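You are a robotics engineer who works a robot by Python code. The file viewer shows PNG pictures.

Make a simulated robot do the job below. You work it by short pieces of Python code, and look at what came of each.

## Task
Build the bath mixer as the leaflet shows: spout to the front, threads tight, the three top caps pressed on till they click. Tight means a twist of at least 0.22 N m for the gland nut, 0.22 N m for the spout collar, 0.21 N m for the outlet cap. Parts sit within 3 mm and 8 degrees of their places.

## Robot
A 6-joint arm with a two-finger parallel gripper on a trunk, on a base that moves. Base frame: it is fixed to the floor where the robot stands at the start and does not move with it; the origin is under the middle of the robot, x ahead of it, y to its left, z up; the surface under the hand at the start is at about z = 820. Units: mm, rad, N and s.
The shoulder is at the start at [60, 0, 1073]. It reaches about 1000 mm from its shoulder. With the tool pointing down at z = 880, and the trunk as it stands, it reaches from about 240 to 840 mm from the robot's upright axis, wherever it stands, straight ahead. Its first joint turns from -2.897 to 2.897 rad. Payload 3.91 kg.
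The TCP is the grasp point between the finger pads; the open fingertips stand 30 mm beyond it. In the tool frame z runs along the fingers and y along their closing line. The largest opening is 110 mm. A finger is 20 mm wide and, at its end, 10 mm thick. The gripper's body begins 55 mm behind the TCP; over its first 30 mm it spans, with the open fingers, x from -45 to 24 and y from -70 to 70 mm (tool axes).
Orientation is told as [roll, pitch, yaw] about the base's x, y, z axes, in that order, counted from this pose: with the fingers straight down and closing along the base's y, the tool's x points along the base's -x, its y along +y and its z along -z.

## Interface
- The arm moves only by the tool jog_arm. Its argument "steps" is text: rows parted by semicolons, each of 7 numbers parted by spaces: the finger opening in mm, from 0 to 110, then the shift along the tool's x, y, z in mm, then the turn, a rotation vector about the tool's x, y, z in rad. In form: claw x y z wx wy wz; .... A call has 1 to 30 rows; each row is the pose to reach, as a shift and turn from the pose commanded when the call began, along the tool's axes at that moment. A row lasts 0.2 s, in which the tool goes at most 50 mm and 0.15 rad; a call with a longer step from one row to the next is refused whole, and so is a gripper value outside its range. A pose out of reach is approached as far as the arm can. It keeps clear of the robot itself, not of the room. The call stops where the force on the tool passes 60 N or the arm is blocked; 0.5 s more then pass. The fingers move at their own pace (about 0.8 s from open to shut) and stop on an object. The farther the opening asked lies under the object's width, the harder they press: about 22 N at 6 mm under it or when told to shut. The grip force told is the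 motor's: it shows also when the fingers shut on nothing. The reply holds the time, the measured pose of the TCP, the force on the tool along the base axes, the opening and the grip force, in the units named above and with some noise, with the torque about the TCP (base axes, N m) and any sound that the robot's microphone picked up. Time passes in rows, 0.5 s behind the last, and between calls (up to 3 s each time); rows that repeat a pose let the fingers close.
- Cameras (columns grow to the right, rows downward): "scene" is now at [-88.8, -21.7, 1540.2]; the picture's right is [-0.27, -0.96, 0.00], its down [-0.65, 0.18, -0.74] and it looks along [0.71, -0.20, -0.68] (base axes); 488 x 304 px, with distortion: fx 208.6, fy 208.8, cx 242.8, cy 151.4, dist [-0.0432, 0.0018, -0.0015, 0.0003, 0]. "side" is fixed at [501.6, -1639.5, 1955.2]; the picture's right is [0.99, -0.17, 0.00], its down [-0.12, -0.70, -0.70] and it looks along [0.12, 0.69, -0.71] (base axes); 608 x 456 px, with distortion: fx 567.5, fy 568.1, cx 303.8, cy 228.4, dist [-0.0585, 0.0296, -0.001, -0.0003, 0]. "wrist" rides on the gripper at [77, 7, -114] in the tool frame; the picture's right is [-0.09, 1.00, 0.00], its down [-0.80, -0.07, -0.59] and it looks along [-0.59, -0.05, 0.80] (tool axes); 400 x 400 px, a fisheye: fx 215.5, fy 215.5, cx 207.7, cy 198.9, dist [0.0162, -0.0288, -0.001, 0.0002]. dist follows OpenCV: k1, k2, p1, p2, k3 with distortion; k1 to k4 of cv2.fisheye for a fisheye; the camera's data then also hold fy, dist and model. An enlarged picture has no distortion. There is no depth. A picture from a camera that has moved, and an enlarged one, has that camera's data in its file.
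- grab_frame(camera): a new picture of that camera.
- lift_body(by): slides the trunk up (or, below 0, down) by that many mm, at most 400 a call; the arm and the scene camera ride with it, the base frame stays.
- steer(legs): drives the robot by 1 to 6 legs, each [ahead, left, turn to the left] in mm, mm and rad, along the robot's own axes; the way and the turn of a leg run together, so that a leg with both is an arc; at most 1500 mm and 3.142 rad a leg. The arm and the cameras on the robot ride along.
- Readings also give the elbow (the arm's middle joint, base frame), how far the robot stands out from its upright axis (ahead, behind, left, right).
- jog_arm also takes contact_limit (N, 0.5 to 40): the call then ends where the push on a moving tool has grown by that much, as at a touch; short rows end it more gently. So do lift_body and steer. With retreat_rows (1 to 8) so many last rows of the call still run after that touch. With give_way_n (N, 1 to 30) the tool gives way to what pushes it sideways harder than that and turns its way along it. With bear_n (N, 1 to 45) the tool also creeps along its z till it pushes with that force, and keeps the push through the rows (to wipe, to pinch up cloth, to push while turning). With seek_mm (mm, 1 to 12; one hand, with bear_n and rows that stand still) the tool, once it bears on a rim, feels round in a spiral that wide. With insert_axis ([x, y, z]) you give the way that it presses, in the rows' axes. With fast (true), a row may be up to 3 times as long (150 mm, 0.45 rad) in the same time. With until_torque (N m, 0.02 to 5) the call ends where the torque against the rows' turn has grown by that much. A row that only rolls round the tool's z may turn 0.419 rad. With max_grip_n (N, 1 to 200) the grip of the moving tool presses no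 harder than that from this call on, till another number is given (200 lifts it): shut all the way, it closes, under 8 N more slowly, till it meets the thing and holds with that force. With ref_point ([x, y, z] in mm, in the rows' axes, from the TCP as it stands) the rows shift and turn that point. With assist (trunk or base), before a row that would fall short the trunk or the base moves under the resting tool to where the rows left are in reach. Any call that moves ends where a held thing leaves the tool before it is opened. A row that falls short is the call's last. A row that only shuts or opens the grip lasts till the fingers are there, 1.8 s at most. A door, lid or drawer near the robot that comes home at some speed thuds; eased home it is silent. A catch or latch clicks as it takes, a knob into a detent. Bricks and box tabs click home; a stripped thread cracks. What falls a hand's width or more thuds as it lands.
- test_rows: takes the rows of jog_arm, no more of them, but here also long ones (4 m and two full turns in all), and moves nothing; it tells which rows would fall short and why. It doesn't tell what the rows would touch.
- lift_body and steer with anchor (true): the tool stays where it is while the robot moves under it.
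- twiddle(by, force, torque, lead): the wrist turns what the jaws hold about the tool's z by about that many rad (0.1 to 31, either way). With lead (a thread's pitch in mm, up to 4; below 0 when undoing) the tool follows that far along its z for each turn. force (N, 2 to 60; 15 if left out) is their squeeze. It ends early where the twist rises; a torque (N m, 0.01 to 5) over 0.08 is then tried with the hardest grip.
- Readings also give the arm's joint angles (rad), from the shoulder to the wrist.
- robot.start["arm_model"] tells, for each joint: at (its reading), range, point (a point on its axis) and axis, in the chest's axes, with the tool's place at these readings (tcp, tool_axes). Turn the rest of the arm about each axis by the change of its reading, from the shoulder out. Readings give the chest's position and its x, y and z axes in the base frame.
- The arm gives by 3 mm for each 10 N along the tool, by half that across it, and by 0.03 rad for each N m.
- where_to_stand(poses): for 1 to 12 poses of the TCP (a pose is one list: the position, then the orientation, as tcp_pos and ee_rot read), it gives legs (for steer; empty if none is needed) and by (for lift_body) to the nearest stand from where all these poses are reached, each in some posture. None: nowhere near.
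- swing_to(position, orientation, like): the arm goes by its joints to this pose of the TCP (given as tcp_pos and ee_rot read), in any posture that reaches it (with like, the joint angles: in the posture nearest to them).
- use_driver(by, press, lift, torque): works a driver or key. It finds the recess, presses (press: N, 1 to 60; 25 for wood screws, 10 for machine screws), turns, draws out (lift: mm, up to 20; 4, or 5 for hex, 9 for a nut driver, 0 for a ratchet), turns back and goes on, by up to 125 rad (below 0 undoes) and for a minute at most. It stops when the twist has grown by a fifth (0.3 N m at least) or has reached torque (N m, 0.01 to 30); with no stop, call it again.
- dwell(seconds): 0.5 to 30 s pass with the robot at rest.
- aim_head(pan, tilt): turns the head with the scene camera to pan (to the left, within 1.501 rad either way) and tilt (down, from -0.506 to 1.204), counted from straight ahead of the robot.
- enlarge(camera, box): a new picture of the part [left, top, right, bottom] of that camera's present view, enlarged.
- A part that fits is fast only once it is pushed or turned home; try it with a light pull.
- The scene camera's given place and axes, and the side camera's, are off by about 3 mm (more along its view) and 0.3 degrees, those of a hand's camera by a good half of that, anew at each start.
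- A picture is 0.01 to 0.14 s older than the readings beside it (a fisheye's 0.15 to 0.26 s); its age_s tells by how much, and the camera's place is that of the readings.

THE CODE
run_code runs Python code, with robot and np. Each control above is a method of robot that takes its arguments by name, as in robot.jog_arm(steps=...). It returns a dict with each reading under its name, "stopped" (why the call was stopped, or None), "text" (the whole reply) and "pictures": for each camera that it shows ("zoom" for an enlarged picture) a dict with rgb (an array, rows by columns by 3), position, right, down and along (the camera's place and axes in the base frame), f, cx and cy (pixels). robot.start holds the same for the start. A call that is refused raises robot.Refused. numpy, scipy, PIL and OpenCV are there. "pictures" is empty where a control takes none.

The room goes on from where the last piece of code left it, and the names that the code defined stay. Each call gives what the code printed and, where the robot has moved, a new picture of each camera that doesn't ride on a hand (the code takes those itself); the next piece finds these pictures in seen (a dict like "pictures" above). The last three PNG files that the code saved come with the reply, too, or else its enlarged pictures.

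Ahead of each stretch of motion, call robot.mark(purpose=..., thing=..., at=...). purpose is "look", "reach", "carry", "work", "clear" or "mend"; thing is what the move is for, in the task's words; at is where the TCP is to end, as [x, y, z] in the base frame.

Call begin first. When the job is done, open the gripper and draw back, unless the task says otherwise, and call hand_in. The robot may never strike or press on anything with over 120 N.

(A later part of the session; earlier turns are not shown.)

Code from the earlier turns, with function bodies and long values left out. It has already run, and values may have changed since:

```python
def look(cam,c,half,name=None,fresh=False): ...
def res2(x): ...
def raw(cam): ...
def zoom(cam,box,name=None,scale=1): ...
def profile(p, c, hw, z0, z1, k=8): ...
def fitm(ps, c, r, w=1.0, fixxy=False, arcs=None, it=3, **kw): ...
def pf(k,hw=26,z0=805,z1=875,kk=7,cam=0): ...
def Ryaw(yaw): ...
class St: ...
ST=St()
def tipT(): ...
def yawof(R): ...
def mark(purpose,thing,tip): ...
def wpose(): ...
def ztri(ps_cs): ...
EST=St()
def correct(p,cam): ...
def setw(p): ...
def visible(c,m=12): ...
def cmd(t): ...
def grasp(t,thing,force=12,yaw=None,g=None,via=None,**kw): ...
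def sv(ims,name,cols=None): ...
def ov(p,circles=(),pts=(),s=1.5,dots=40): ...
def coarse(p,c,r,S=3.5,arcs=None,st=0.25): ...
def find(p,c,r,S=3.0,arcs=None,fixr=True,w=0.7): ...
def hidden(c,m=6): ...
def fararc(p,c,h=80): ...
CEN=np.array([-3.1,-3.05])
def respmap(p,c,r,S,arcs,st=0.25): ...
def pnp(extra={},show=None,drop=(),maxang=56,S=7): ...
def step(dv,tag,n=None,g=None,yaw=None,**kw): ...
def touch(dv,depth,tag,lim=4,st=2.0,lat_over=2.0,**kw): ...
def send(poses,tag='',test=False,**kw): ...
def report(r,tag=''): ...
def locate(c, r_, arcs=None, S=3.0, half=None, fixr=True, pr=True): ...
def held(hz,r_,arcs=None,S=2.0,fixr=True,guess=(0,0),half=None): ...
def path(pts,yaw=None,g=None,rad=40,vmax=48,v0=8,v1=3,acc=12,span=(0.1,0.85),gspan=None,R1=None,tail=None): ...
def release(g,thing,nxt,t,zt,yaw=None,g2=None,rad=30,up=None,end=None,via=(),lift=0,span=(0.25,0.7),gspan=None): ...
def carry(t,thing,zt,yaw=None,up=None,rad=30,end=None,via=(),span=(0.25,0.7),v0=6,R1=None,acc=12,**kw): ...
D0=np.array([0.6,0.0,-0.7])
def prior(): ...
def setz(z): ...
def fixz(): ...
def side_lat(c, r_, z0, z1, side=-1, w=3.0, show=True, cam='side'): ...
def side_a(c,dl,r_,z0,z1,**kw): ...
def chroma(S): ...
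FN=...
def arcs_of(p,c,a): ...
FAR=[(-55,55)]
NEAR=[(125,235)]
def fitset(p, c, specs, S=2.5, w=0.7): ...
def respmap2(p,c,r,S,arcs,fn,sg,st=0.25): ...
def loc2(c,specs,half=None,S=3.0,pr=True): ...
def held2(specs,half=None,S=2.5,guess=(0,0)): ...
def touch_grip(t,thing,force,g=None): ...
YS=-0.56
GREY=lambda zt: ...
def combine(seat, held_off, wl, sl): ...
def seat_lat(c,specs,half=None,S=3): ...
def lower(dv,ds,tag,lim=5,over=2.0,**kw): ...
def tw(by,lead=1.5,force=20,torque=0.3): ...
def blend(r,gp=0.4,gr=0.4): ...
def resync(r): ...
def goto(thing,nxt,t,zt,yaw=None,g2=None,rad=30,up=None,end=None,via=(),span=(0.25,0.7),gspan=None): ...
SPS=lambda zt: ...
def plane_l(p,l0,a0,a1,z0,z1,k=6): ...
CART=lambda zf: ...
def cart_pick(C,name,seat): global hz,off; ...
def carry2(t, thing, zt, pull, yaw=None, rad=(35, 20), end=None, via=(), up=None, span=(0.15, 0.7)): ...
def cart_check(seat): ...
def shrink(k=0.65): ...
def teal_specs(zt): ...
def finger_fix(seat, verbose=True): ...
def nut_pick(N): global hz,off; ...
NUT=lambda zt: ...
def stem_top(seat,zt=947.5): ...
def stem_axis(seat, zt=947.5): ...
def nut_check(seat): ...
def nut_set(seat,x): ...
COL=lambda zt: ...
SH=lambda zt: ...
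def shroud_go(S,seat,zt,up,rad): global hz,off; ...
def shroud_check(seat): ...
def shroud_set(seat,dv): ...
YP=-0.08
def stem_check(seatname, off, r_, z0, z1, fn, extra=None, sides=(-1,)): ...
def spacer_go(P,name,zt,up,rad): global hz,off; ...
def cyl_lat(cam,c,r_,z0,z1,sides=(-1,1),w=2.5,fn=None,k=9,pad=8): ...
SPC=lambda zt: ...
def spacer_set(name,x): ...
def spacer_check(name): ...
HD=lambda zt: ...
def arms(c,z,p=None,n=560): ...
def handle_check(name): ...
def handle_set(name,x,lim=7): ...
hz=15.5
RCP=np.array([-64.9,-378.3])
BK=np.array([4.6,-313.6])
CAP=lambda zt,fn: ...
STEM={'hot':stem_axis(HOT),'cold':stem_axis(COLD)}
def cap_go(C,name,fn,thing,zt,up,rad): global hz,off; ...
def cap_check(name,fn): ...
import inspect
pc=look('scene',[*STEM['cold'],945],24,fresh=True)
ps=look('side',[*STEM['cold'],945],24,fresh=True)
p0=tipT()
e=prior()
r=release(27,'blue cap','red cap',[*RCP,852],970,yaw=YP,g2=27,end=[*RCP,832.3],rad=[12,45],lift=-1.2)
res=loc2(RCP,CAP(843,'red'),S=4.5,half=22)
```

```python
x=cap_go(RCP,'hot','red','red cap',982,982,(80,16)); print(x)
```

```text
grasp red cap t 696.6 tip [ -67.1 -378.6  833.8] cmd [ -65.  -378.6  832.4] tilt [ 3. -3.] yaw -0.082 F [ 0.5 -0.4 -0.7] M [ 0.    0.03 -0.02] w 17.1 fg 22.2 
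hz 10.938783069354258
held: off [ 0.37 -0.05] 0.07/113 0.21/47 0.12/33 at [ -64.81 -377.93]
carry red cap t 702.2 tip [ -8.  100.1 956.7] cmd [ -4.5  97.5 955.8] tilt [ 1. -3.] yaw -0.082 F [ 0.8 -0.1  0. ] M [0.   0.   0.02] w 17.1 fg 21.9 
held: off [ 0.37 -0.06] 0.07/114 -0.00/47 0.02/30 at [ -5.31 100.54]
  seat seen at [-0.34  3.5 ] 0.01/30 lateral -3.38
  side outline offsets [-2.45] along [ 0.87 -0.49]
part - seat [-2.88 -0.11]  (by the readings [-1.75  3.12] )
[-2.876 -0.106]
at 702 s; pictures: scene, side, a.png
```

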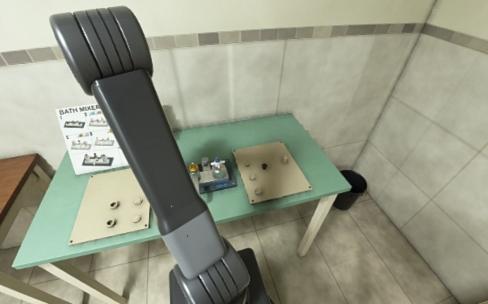

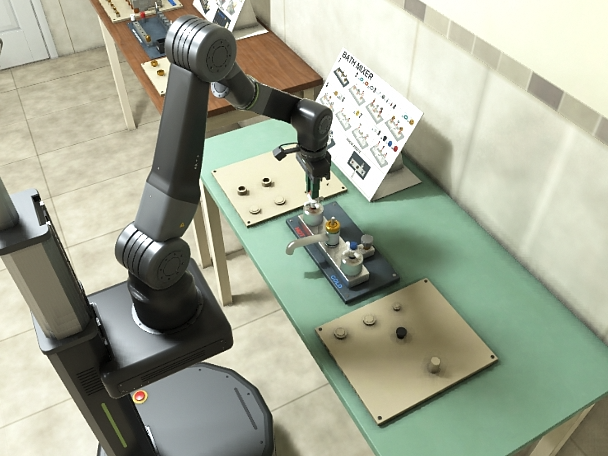

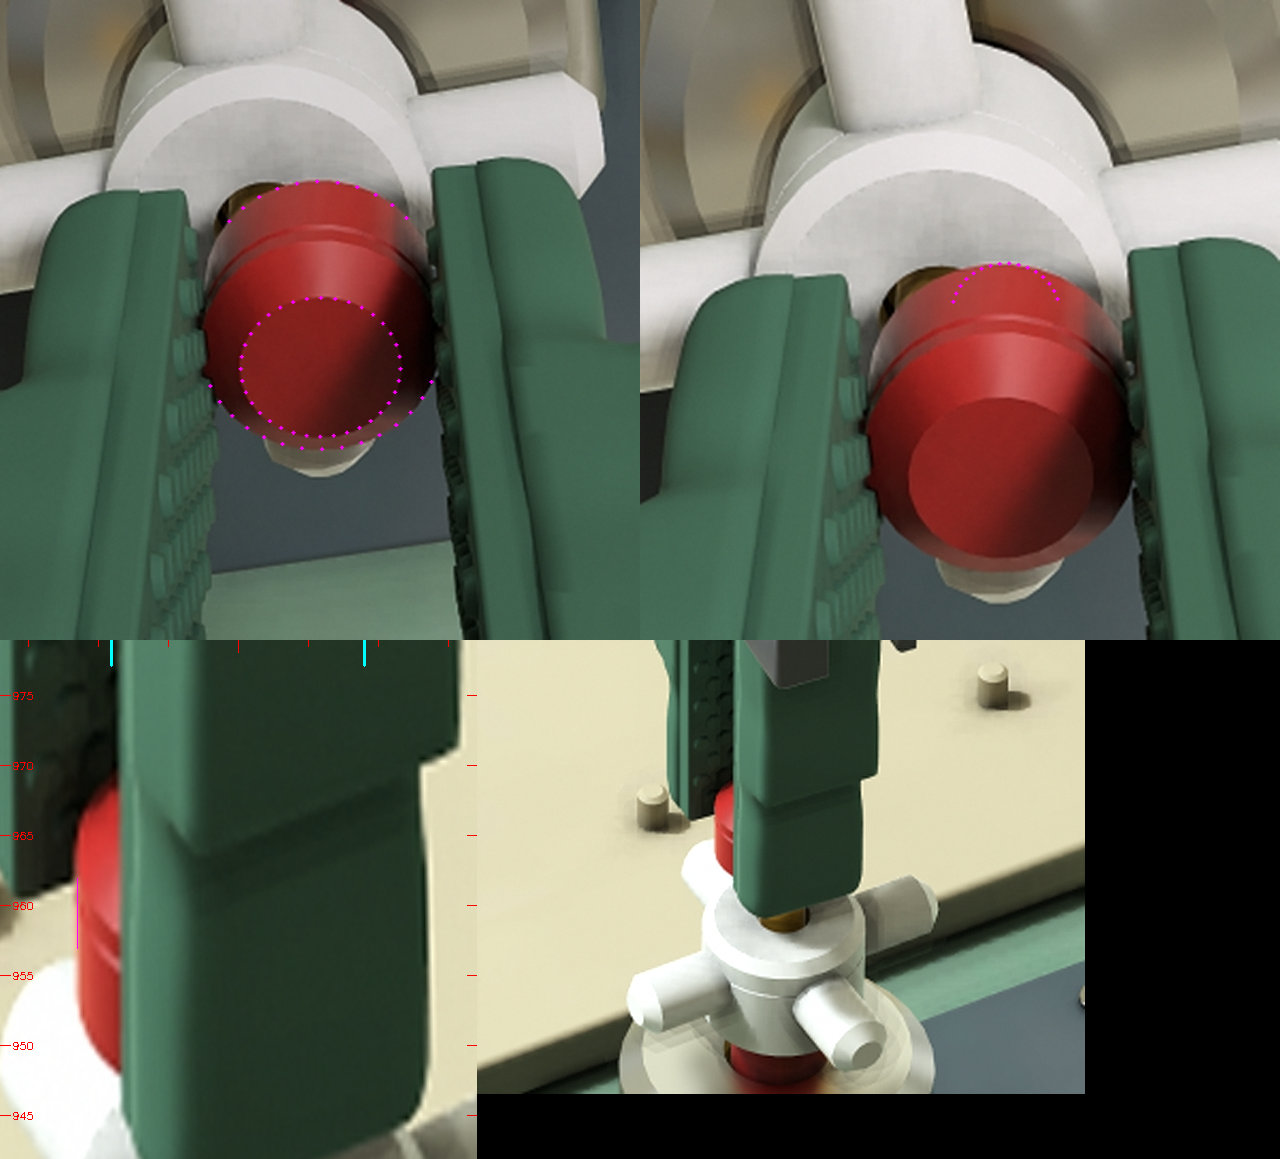

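```python
print(HD, FAR, NEAR)
seat=STEM['hot']
z=look('wrist',[*seat,939.3],18)
tv=None
ims=[]
for r_ in (11.0,11.5,12.0):
    wl=seat_lat(seat,[(939.3,r_,[(115,245)],None,0)],half=18,S=4.5); ims.append(wl[2])
sv(ims,'a.png',2)
```

```text
<function <lambda> at 0x7f29298240e0> [(-55, 55)] [(125, 235)]
  seat seen at [5.09 2.41] 0.02/31 lateral -3.32
  seat seen at [-1.05 -1.28] 0.00/43 lateral 1.46
  seat seen at [-0.49 -1.4 ] -0.00/42 lateral 1.47
at 702 s; pictures: a.png
```

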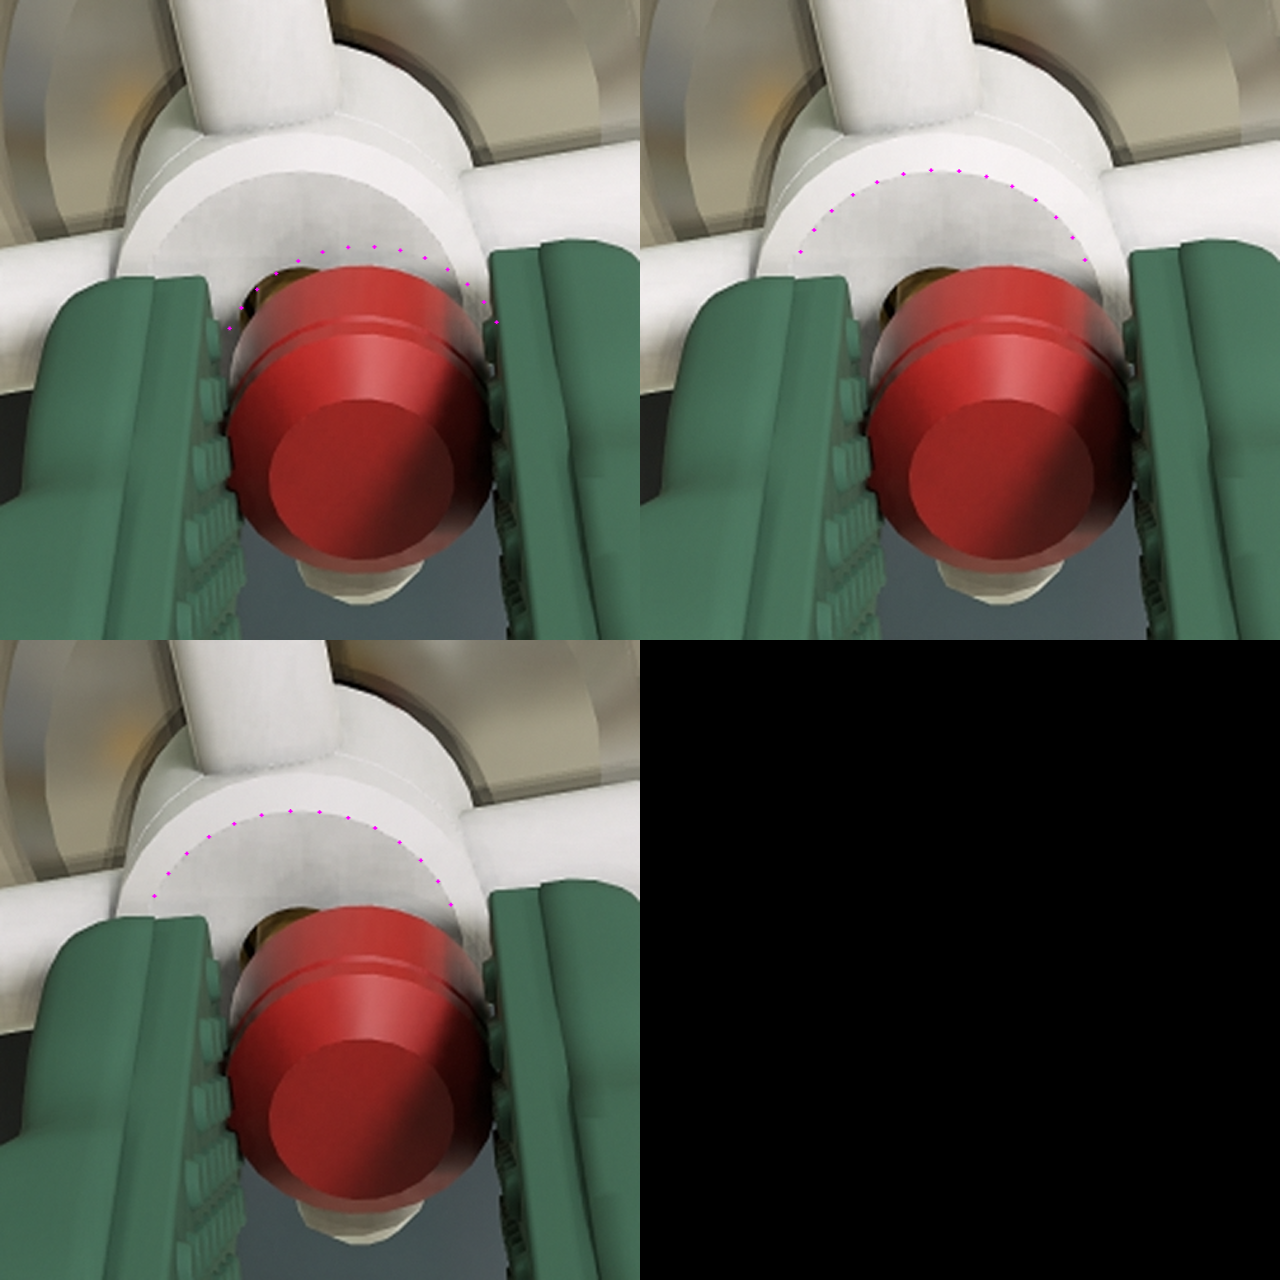

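```python
def cap_check(name,fn):
    seat=STEM[name]; e=prior(); c1,im1=held2(CAP(hz,fn),S=3.5,half=24); off=c1-e[:2]
    wl=seat_lat(seat,[(939.3,11.8,[(115,245)],None,0)],half=18,S=3.0)
    sl=cyl_lat('side',seat,9.0,e[2]+hz-9,e[2]+hz-4,sides=(-1,),w=3.5,fn=None,k=14)
    x=combine(seat,off,wl,sl); print('cap bottom',e[2]+hz-13)
    sv([im1,wl[2],sl[2],ov(look('side',[*seat,950],24),s=1)],'a.png',2); return x
x=cap_check('hot','red')
assert 3.5<x[1]<5.5 and abs(x[0])<1.5, x
mark('carry','red cap',[*(tipT()[:2]-x),942])
r=lower(-x*0.92,[1,2],'align red cap',lim=5,over=2)
x=cap_check('hot','red')
```

```text
held: off [ 0.37 -0.06] 0.07/113 -0.00/47 0.05/31 at [ -5.31 100.53]
  seat seen at [-0.72 -1.35] 0.00/42 lateral 1.46
  side outline offsets [-2.45] along [ 0.87 -0.49]
part - seat [-0.36  4.34]  (by the readings [-1.75  3.12] )
cap bottom 952.9552779300845
align red cap t 703.1 tip [ -5.6  95.1 956.2] cmd [ -5.   94.7 953.7] tilt [ 1. -3.] yaw -0.082 F [ 0.5 -0.4  0.5] M [ 0.03 -0.01 -0.01] w 17.1 fg 22.2 
held: off [ 0.38 -0.04] 0.07/113 0.02/47 0.02/33 at [-2.78 95.74]
  seat seen at [0.57 0.26] 0.00/44 lateral -0.34
  side outline offsets [1.95] along [ 0.87 -0.49]
part - seat [ 1.07 -2.07]  (by the readings [ 0.78 -1.68] )
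cap bottom 952.3209475359627
at 703 s; pictures: scene, side, a.png
```

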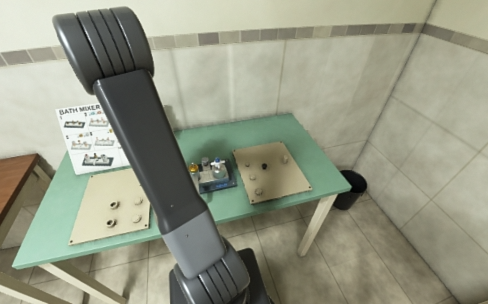

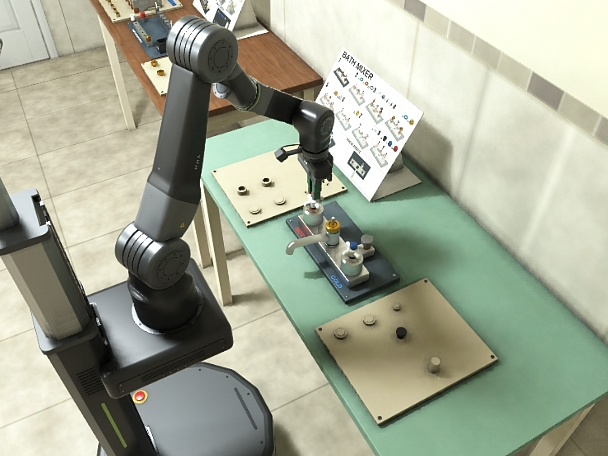

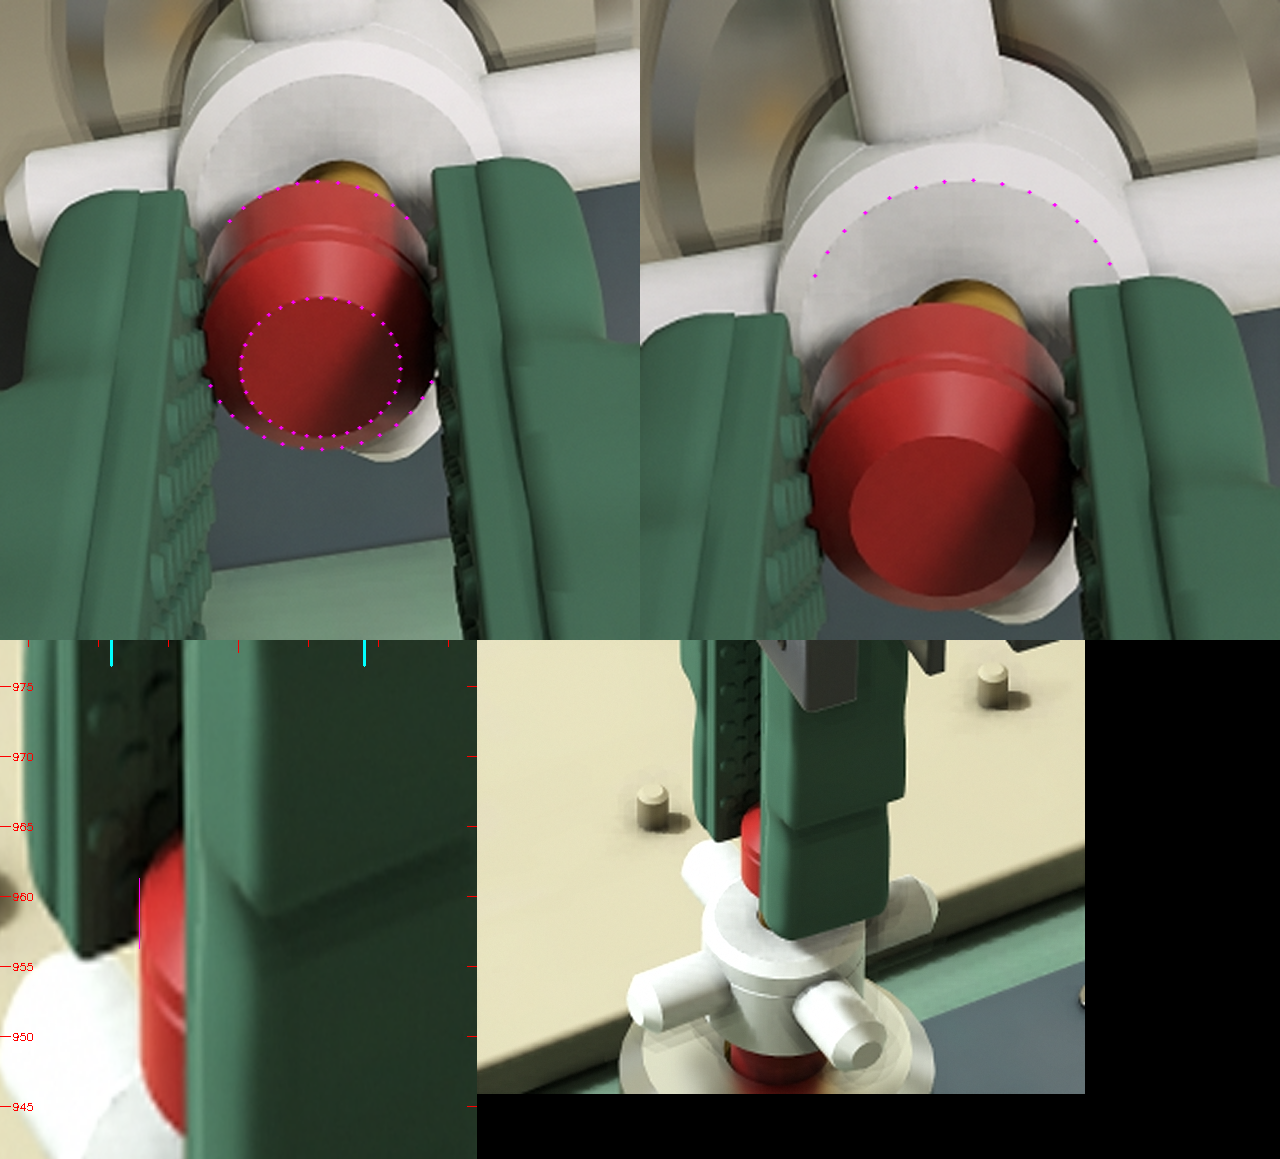

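```python
r=lower([-0.3,1.8],[1.2,2.5],'align red cap',lim=5,over=1.2)
x=cap_check('hot','red')
```

```text
align red cap t 703.8 tip [ -5.1  96.6 954.4] cmd [ -5.3  96.5 951.2] tilt [ 1. -3.] yaw -0.082 F [-0.8  0.1  0.7] M [-0.04  0.   -0.01] w 17.1 fg 22.3 
held: off [ 0.37 -0.04] 0.07/113 0.02/47 0.07/33 at [-2.61 96.93]
  seat seen at [0.99 0.11] 0.00/43 lateral -0.26
  side outline offsets [0.85] along [ 0.87 -0.49]
part - seat [ 0.58 -0.7 ]  (by the readings [ 0.95 -0.49] )
cap bottom 950.3399746804158
at 704 s; pictures: scene, side, a.png
```

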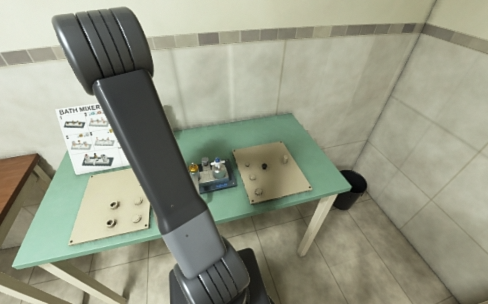

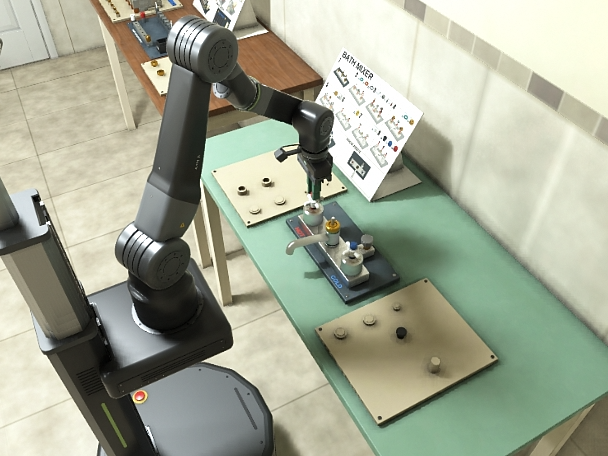

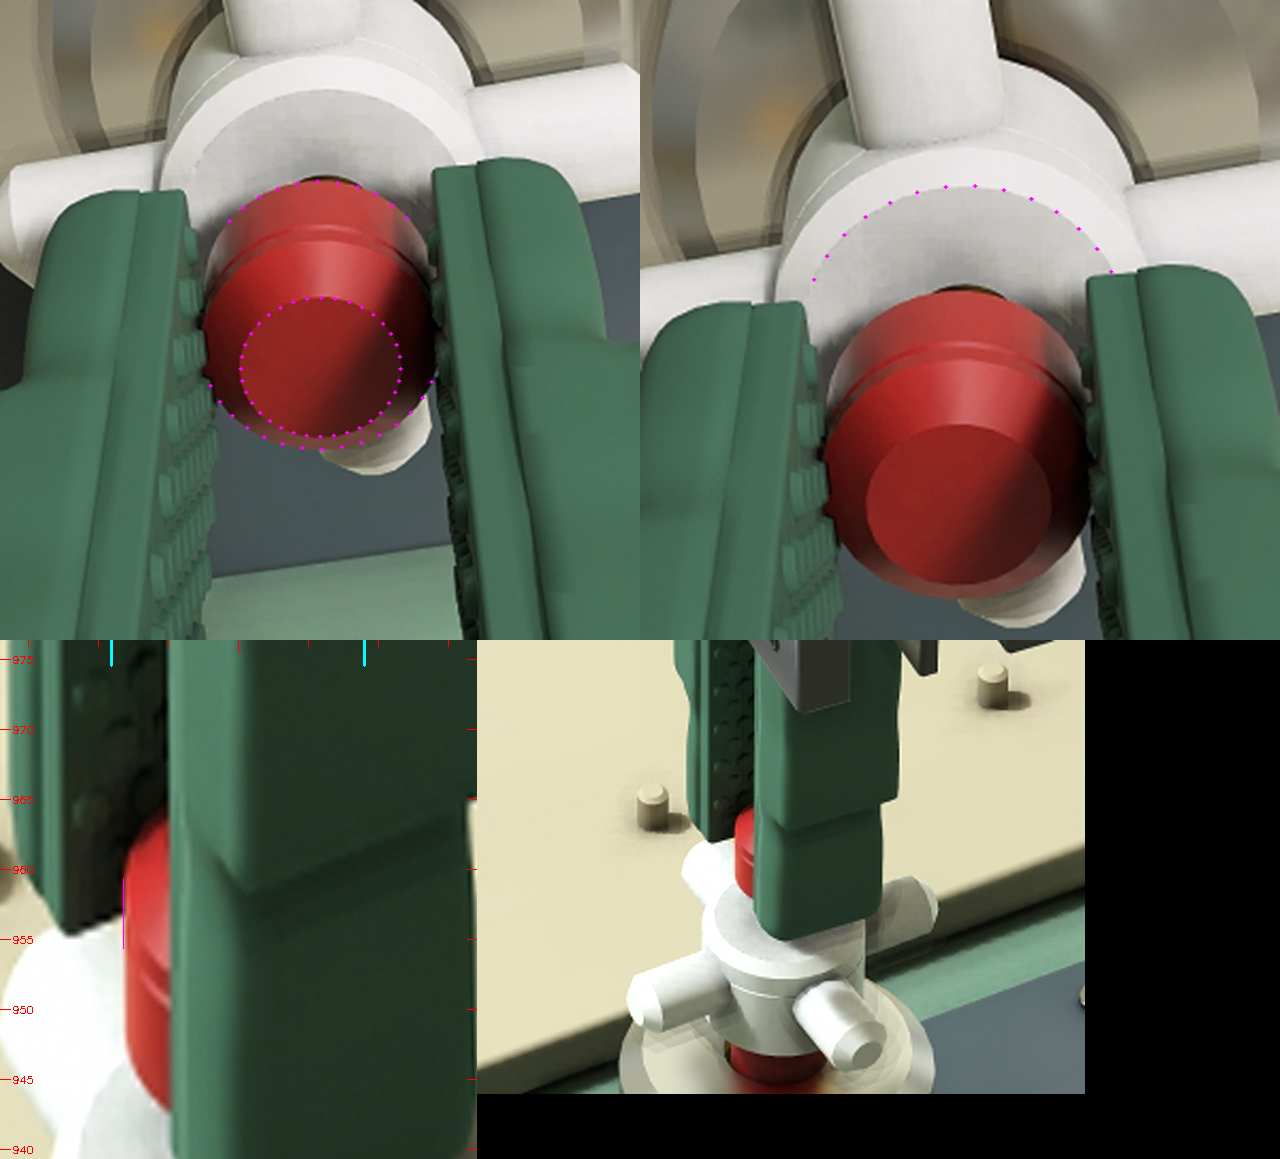

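```python
mark('work','red cap',[*tipT()[:2],942])
r=lower([0,0.5],[1.5,3.5,5.5,7.5,9,10.5,12,13.5],'press red cap',lim=10,over=1.5)
e=prior(); print(e, 'cap bottom',e[2]+hz-13)
ps=look('side',[*STEM['hot'],945],24,fresh=True); pw=look('wrist',[*STEM['hot'],945],24)
sv([profile(ps,STEM['hot'],25,925,965,10),ov(pw,s=1)],'a.png',2)
```

```text
press red cap t 706.1 tip [ -4.6  96.2 945.2] cmd [ -5.3  97.  939.9] tilt [ 1. -1.] yaw -0.082 F [-1.5  2.1  1.7] M [0.04 0.04 0.01] w 17.1 fg 22.3 | STOP: stopped in row 8: the force on the tool changed by as much as was aske
   > heard: snap
[ -2.597  96.86  943.107] cap bottom 941.045618658279
at 706 s; pictures: scene, side, a.png
```

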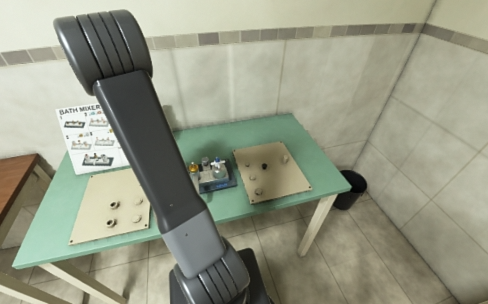

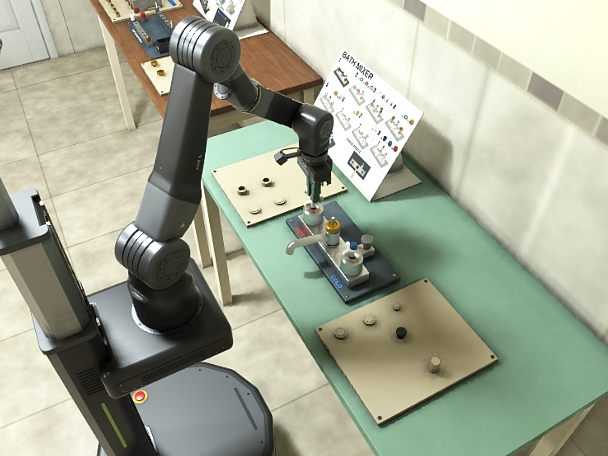

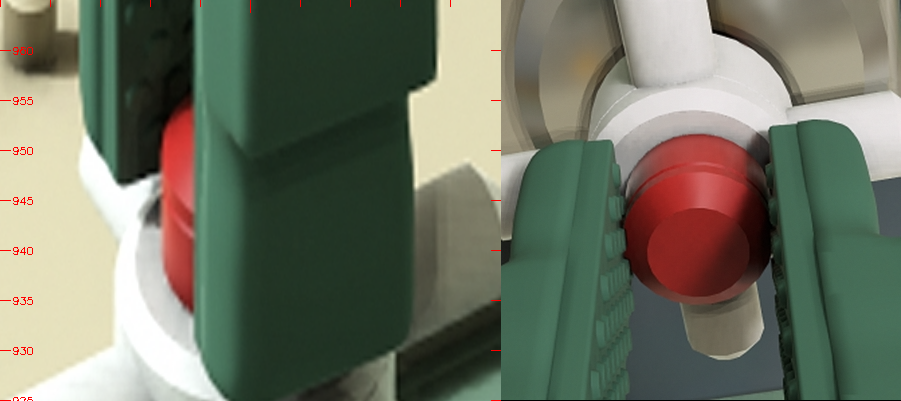

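```python
fixz(); setz(tipT()[2]-1.2); p0=tipT(); mark('work','red cap',p0+[0,0,1.8])
r=send([(p0+[0,0,d],ST.R,ST.g) for d in (1.0,1.8,1.8,1.8)],'light pull')
e=prior(); print(e)
ps=look('side',[*STEM['hot'],945],24,fresh=True); pw=look('wrist',[*STEM['hot'],945],24)
sv([profile(ps,STEM['hot'],25,925,965,10),ov(pw,s=1)],'a.png',2)
```

```text
light pull t 707.0 tip [ -4.7  96.2 945.3] cmd [ -5.3  97.  944.8] tilt [0. 2.] yaw -0.082 F [-2.2  1.9 -3. ] M [0.07 0.04 0.01] w 17.1 fg 21.4 
   > mean force: [-2.16, 0.95, -3.69]
[ -2.669  96.862 943.202]
at 707 s; pictures: scene, side, a.png
```

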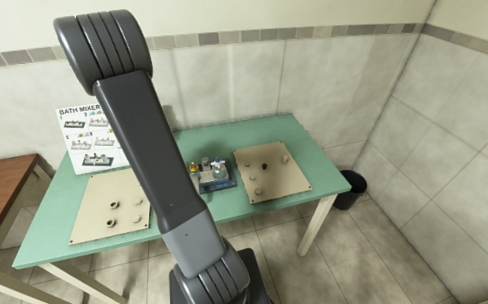

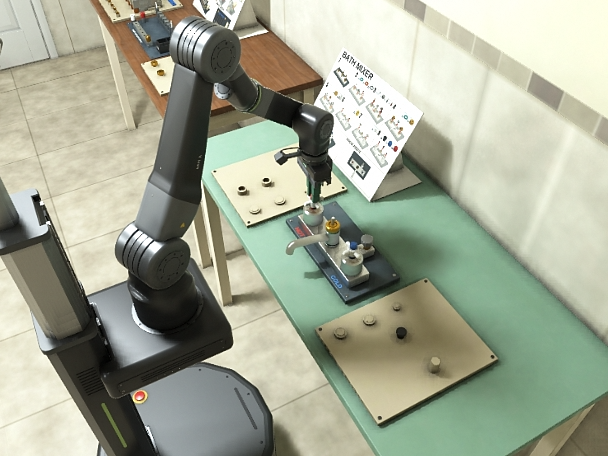

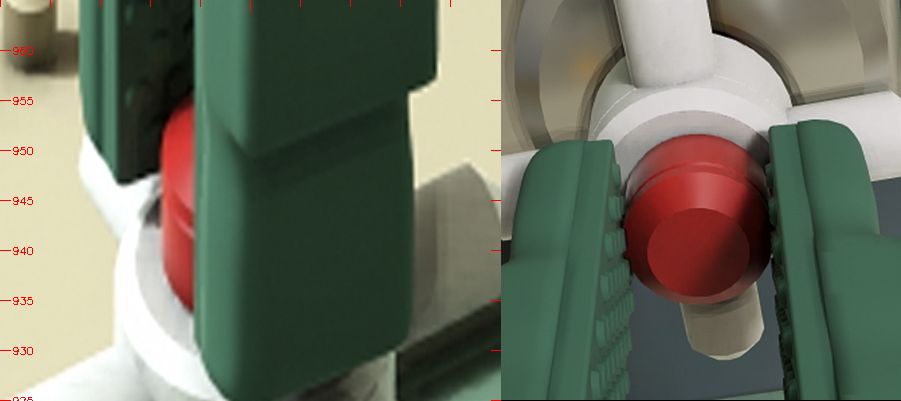

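```python
ps=look('side',[*BK,840],22,fresh=True); pc=look('scene',[*BK,840],22,fresh=True)
pp=look('side',[*CEN,945],28)
sv([profile(ps,BK,22,818,865,12),ov(pc,s=1.3),profile(pp,CEN,28,918,968,10)],'a.png',3)
print(CAP(843,'red'))
```

```text
[(843, 5.95, None, None, 0), (840, 9.0, [(-70, 70)], 'red', -1), (830, 9.0, [(130, 230)], 'red', -1)]
at 707 s; pictures: a.png
```

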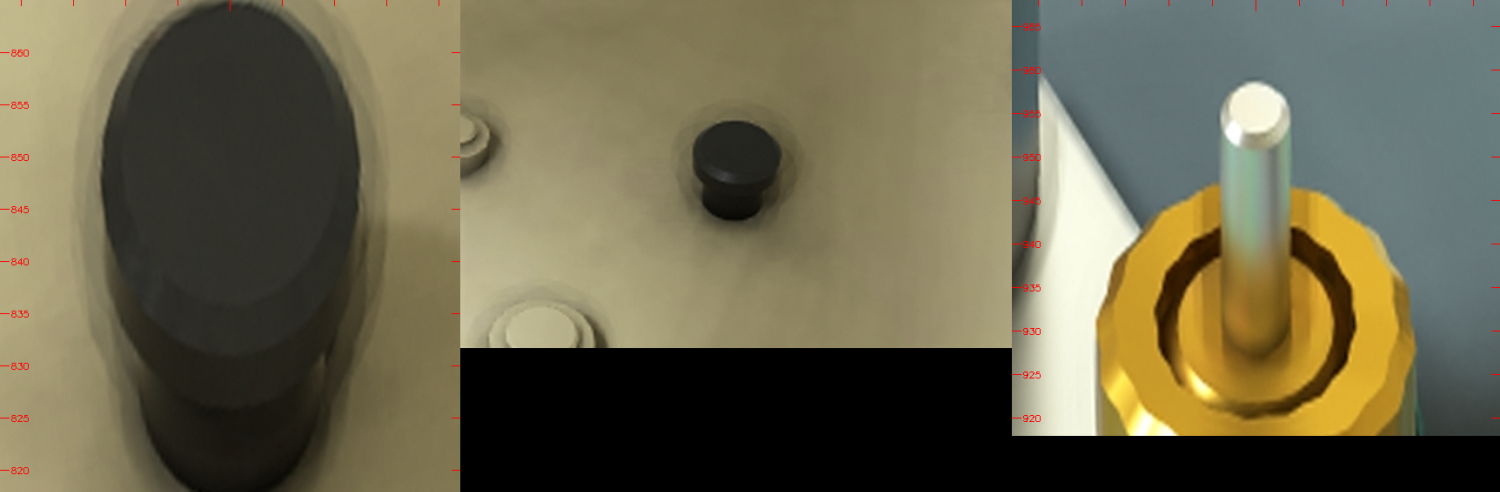

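```python
r=release(27,'red cap','black knob',[*BK,859],980,yaw=YS,g2=35,end=[*BK,836],rad=[12,60],lift=-1.0)
blend(r)
FN['dark']=lambda im: -np.asarray(im,float).sum(-1)/3
print(FN.keys())
KN=lambda zt:[(zt,10.4,None,None,0),(zt-2.4,12.3,[(-70,70)],'dark',-1),(zt-7.4,12.3,[(125,235)],'dark',-1)]
im=loc2(BK,KN(850),S=4.5,half=26); sv([im],'a.png',1)
```

```text
open t 707.8 tip [ -4.7  95.8 945.6] cmd [ -5.3  97.  943.8] tilt [0. 2.] yaw -0.082 F [-0.3 -0.4  0.2] M [-0.01 -0.02 -0.01] w 26.8 fg 0.0 
to black knob t 712.6 tip [   2.3 -314.3  861.4] cmd [   4.  -313.6  859.7] tilt [1. 0.] yaw -0.559 F [ 0.3 -1.1  0.2] M [-0.01 -0.02  0.  ] w 35.4 fg 0.1 
dict_keys(['teal', 'gold', 'blue', 'red', 'lum', 'dark'])
loc: off [ 1.21 -5.24] 0.24/54 -0.22/41 -0.28/19 true tip [   3.19 -308.51  859.96]
at 713 s; pictures: scene, side, a.png
```

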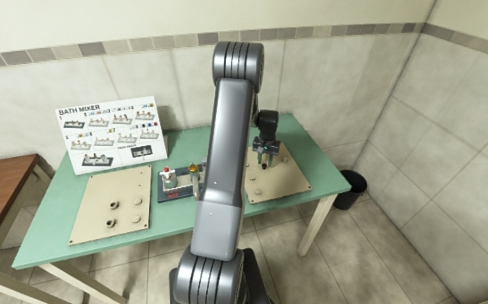

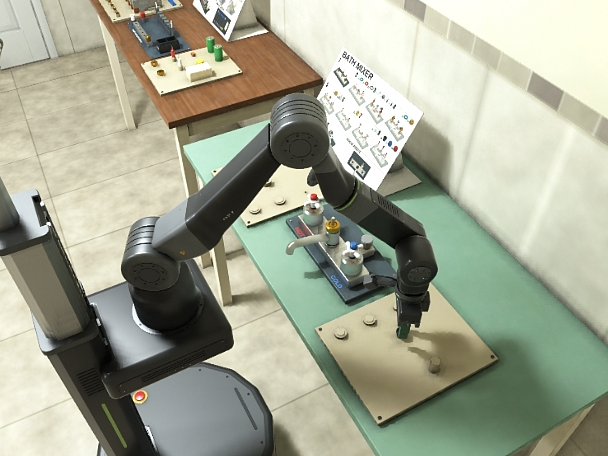

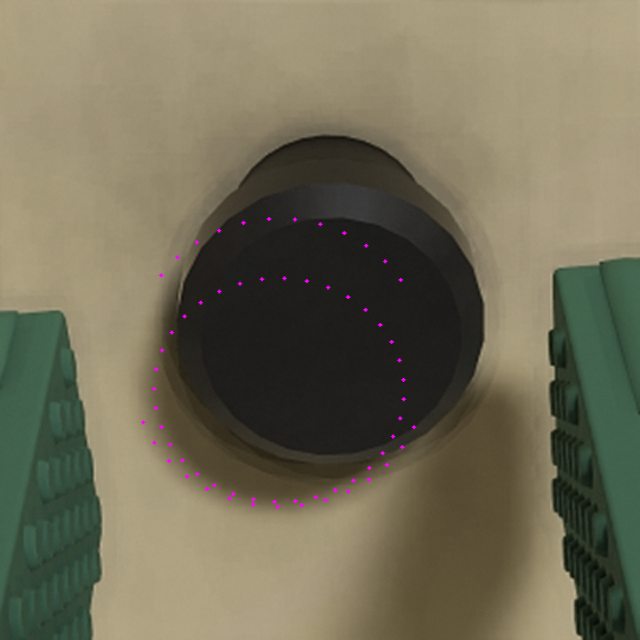

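```python
EST.d=D0.copy(); e=prior(); print(e)
z=look('wrist',[*BK,846],26)
ims=[]
for specs in ([(847.6,12.4,[(-100,100)],'lum',1)],[(850,10.5,None,None,0)],[(830,8.9,[(140,220)],'lum',1)],[(847.6,12.4,None,'lum',1)]):
    c1,info,im=fitset(z,BK,specs,2.5); print((c1-BK).round(2),info); ims.append(im)
sv(ims,'a.png',2)
```

```text
[   4.4   -313.753  859.964]
[0.2  1.85] -0.05/59
[0.13 1.17] 0.16/106
[-0.68  1.68] -0.00/27
[-0.18  1.49] 0.01/91
at 713 s; pictures: a.png
```

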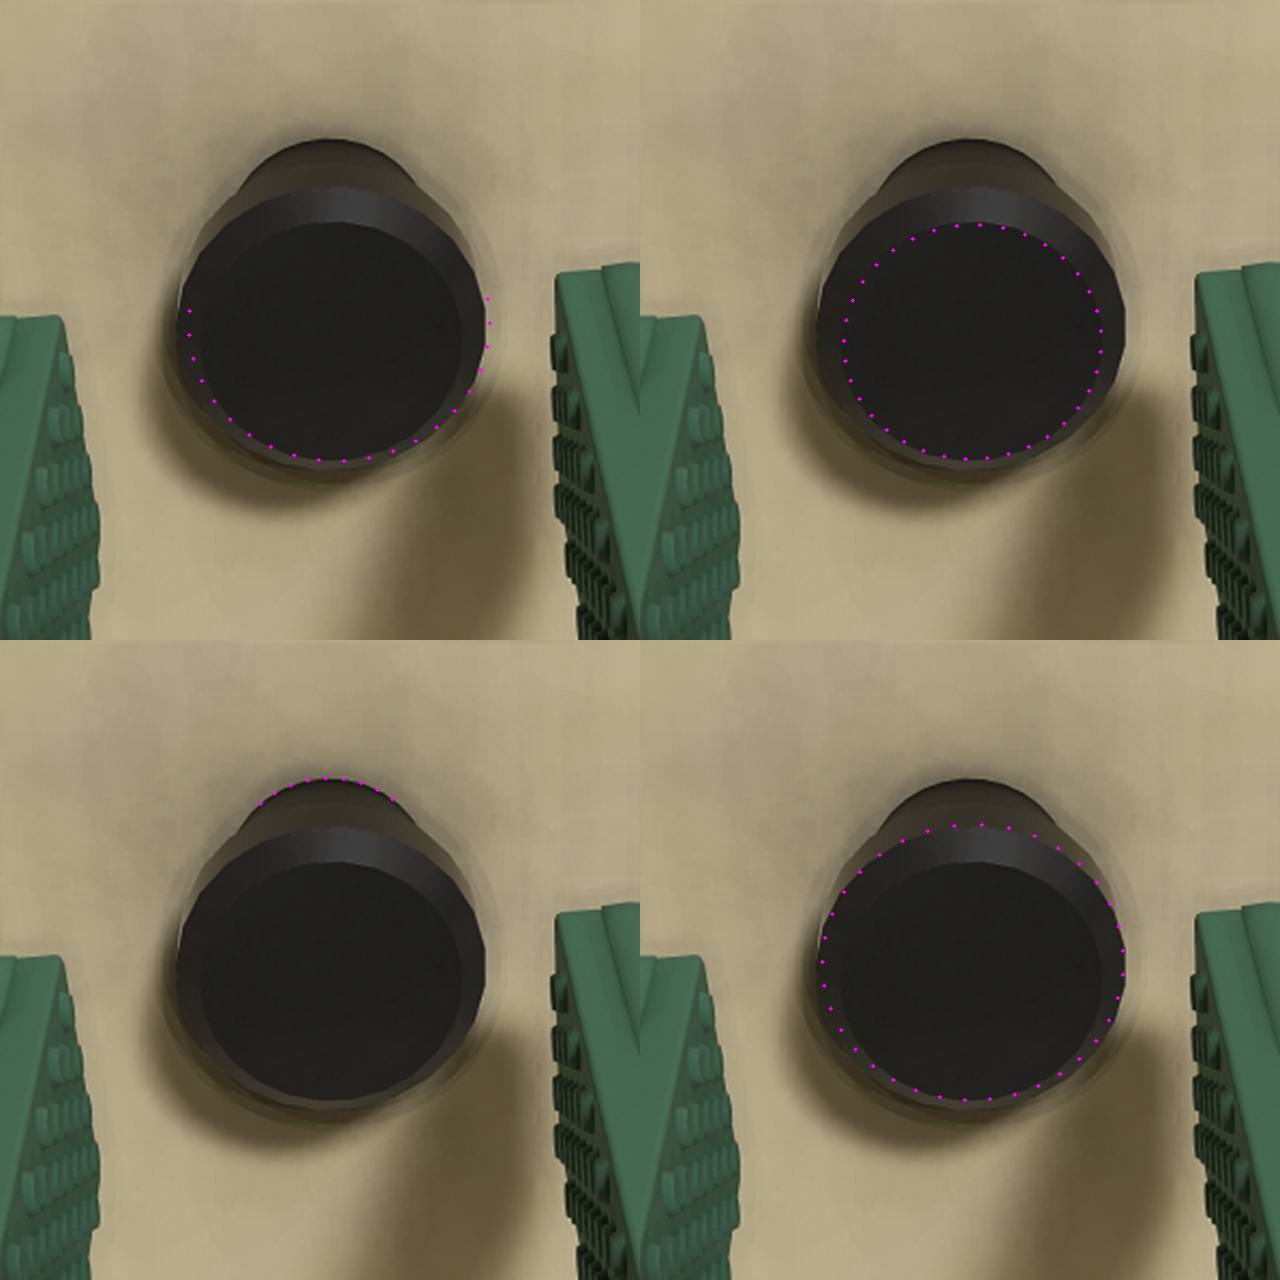

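```python
KN=lambda zt:[(zt,10.7,None,None,0),(zt-20,8.9,[(140,220)],'lum',1)]
im0=loc2(BK,KN(850),S=2.5,half=26)
shrink(0.75)
r=grasp([*BK,836],'black knob',force=25,g=33)
e=prior(); hz=850-e[2]; print('hz',hz)
c1,im1=held2(KN(hz),S=2.5,half=24); off=c1-e[:2]
ps=look('side',[*BK,845],26,fresh=True); pc=look('scene',[*BK,845],26,fresh=True)
sv([im0,im1,profile(ps,BK,26,818,870,11),ov(pc,s=1.3)],'a.png',2)
```

```text
loc: off [0.95 2.55] 0.03/61 0.02/12 true tip [   3.45 -316.31  859.96]
grasp black knob t 714.1 tip [   4.7 -312.4  836.6] cmd [   4.8 -311.7  836. ] tilt [0. 4.] yaw -0.558 F [-0.4  0.6  0.6] M [-0.   -0.01  0.03] w 23.4 fg 21.5 
hz 15.129401460703434
held: off [ 0.37 -0.33] -0.05/102 - at [   7.01 -312.02]
at 714 s; pictures: scene, side, a.png
```

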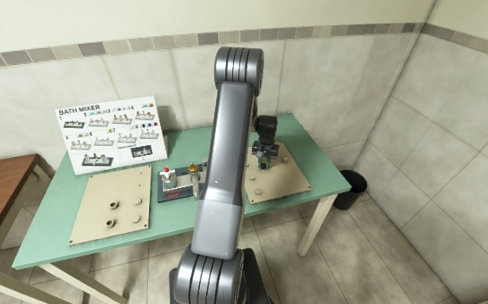

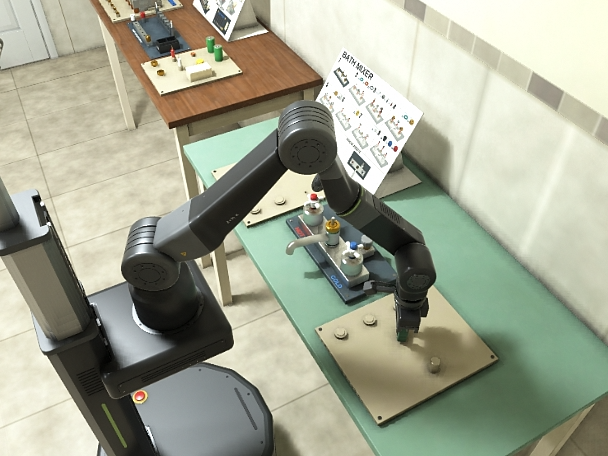

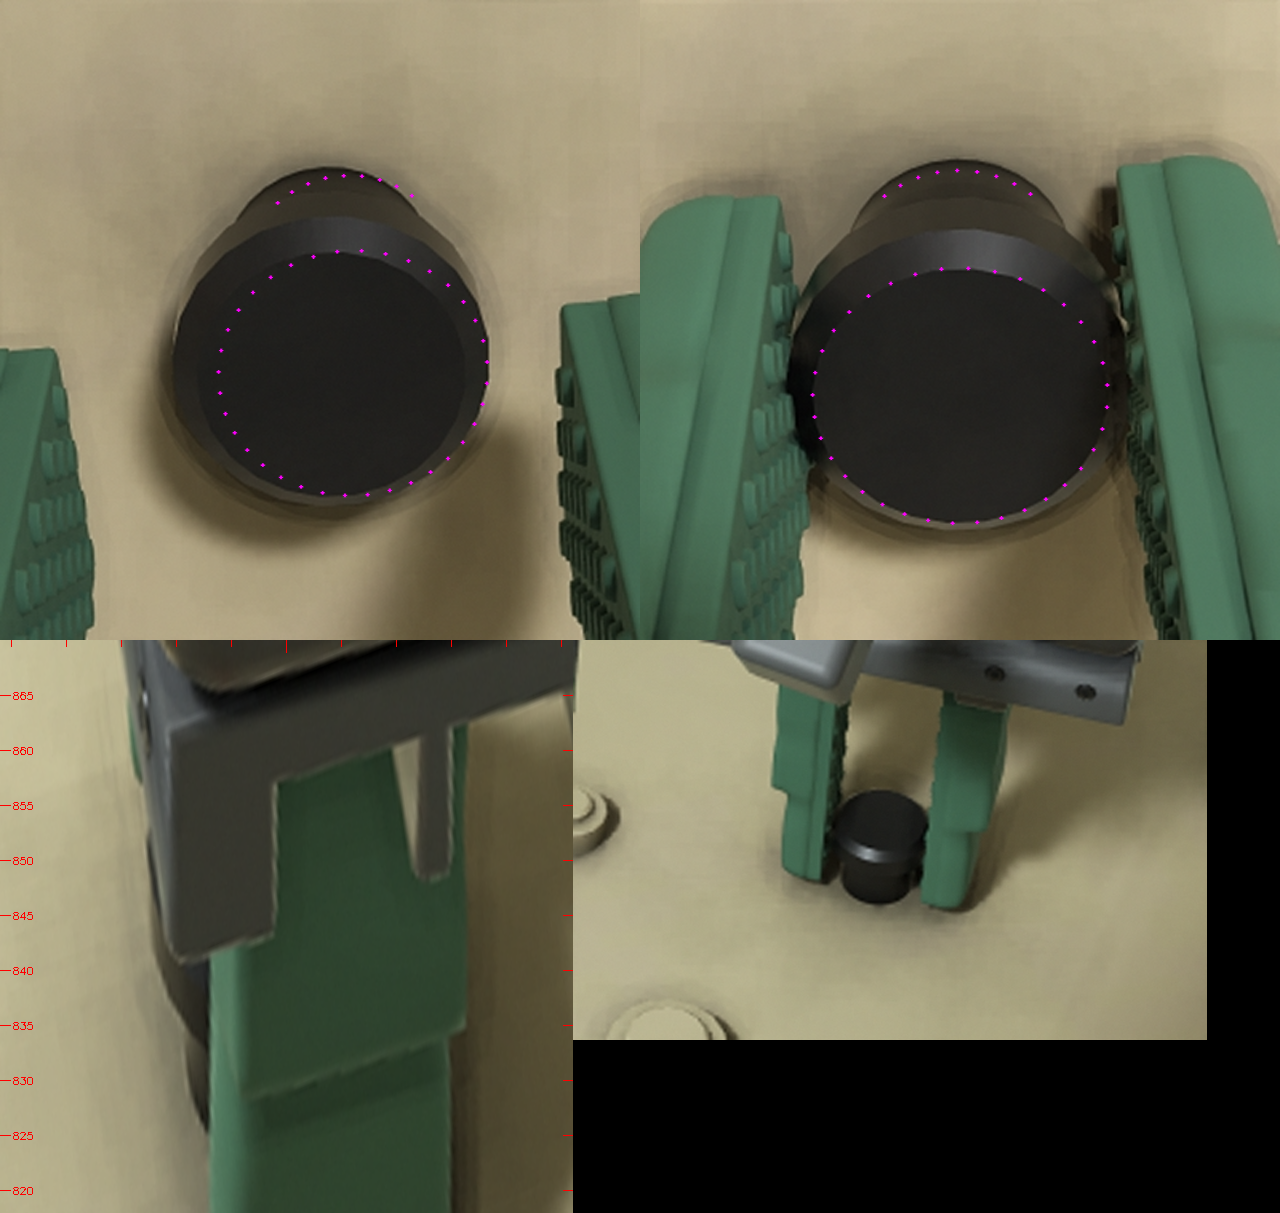

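```python
KN=lambda zt:[(zt,10.7,None,None,0)]
hb=hz-20   # knob's foot relative to the fingertips
r=carry2([CEN[0]-off[0],CEN[1]-off[1],962-hb],'black knob',986,8,end=[*CEN,950],up=986,rad=(80,14))
def knob_check():
    e=prior(); c1,im1=held2(KN(hz),S=1.5,half=26,guess=off0); o=c1-e[:2]
    ps=look('side',[*CEN,958],26); pw=look('wrist',[*CEN,945],26)
    print('knob foot',e[2]+hb)
    return e,o,im1,ps,pw
off0=off.copy()
e,o,im1,ps,pw=knob_check()
sv([im1,ov(pw,s=1.6),profile(ps,CEN,22,925,985,11),ov(ps,s=1.4)],'a.png',2)
```

```text
carry black knob t 719.1 tip [ -4.1  -4.4 968.7] cmd [ -4.1  -2.7 967.6] tilt [-1.  3.] yaw -0.560 F [0.3 1.1 1.2] M [0.01 0.04 0.02] w 23.4 fg 21.9 
held: off [ 0.44 -0.37] -0.02/103 at [-1.91 -3.75]
knob foot 961.9306098433309
at 719 s; pictures: scene, side, a.png
```

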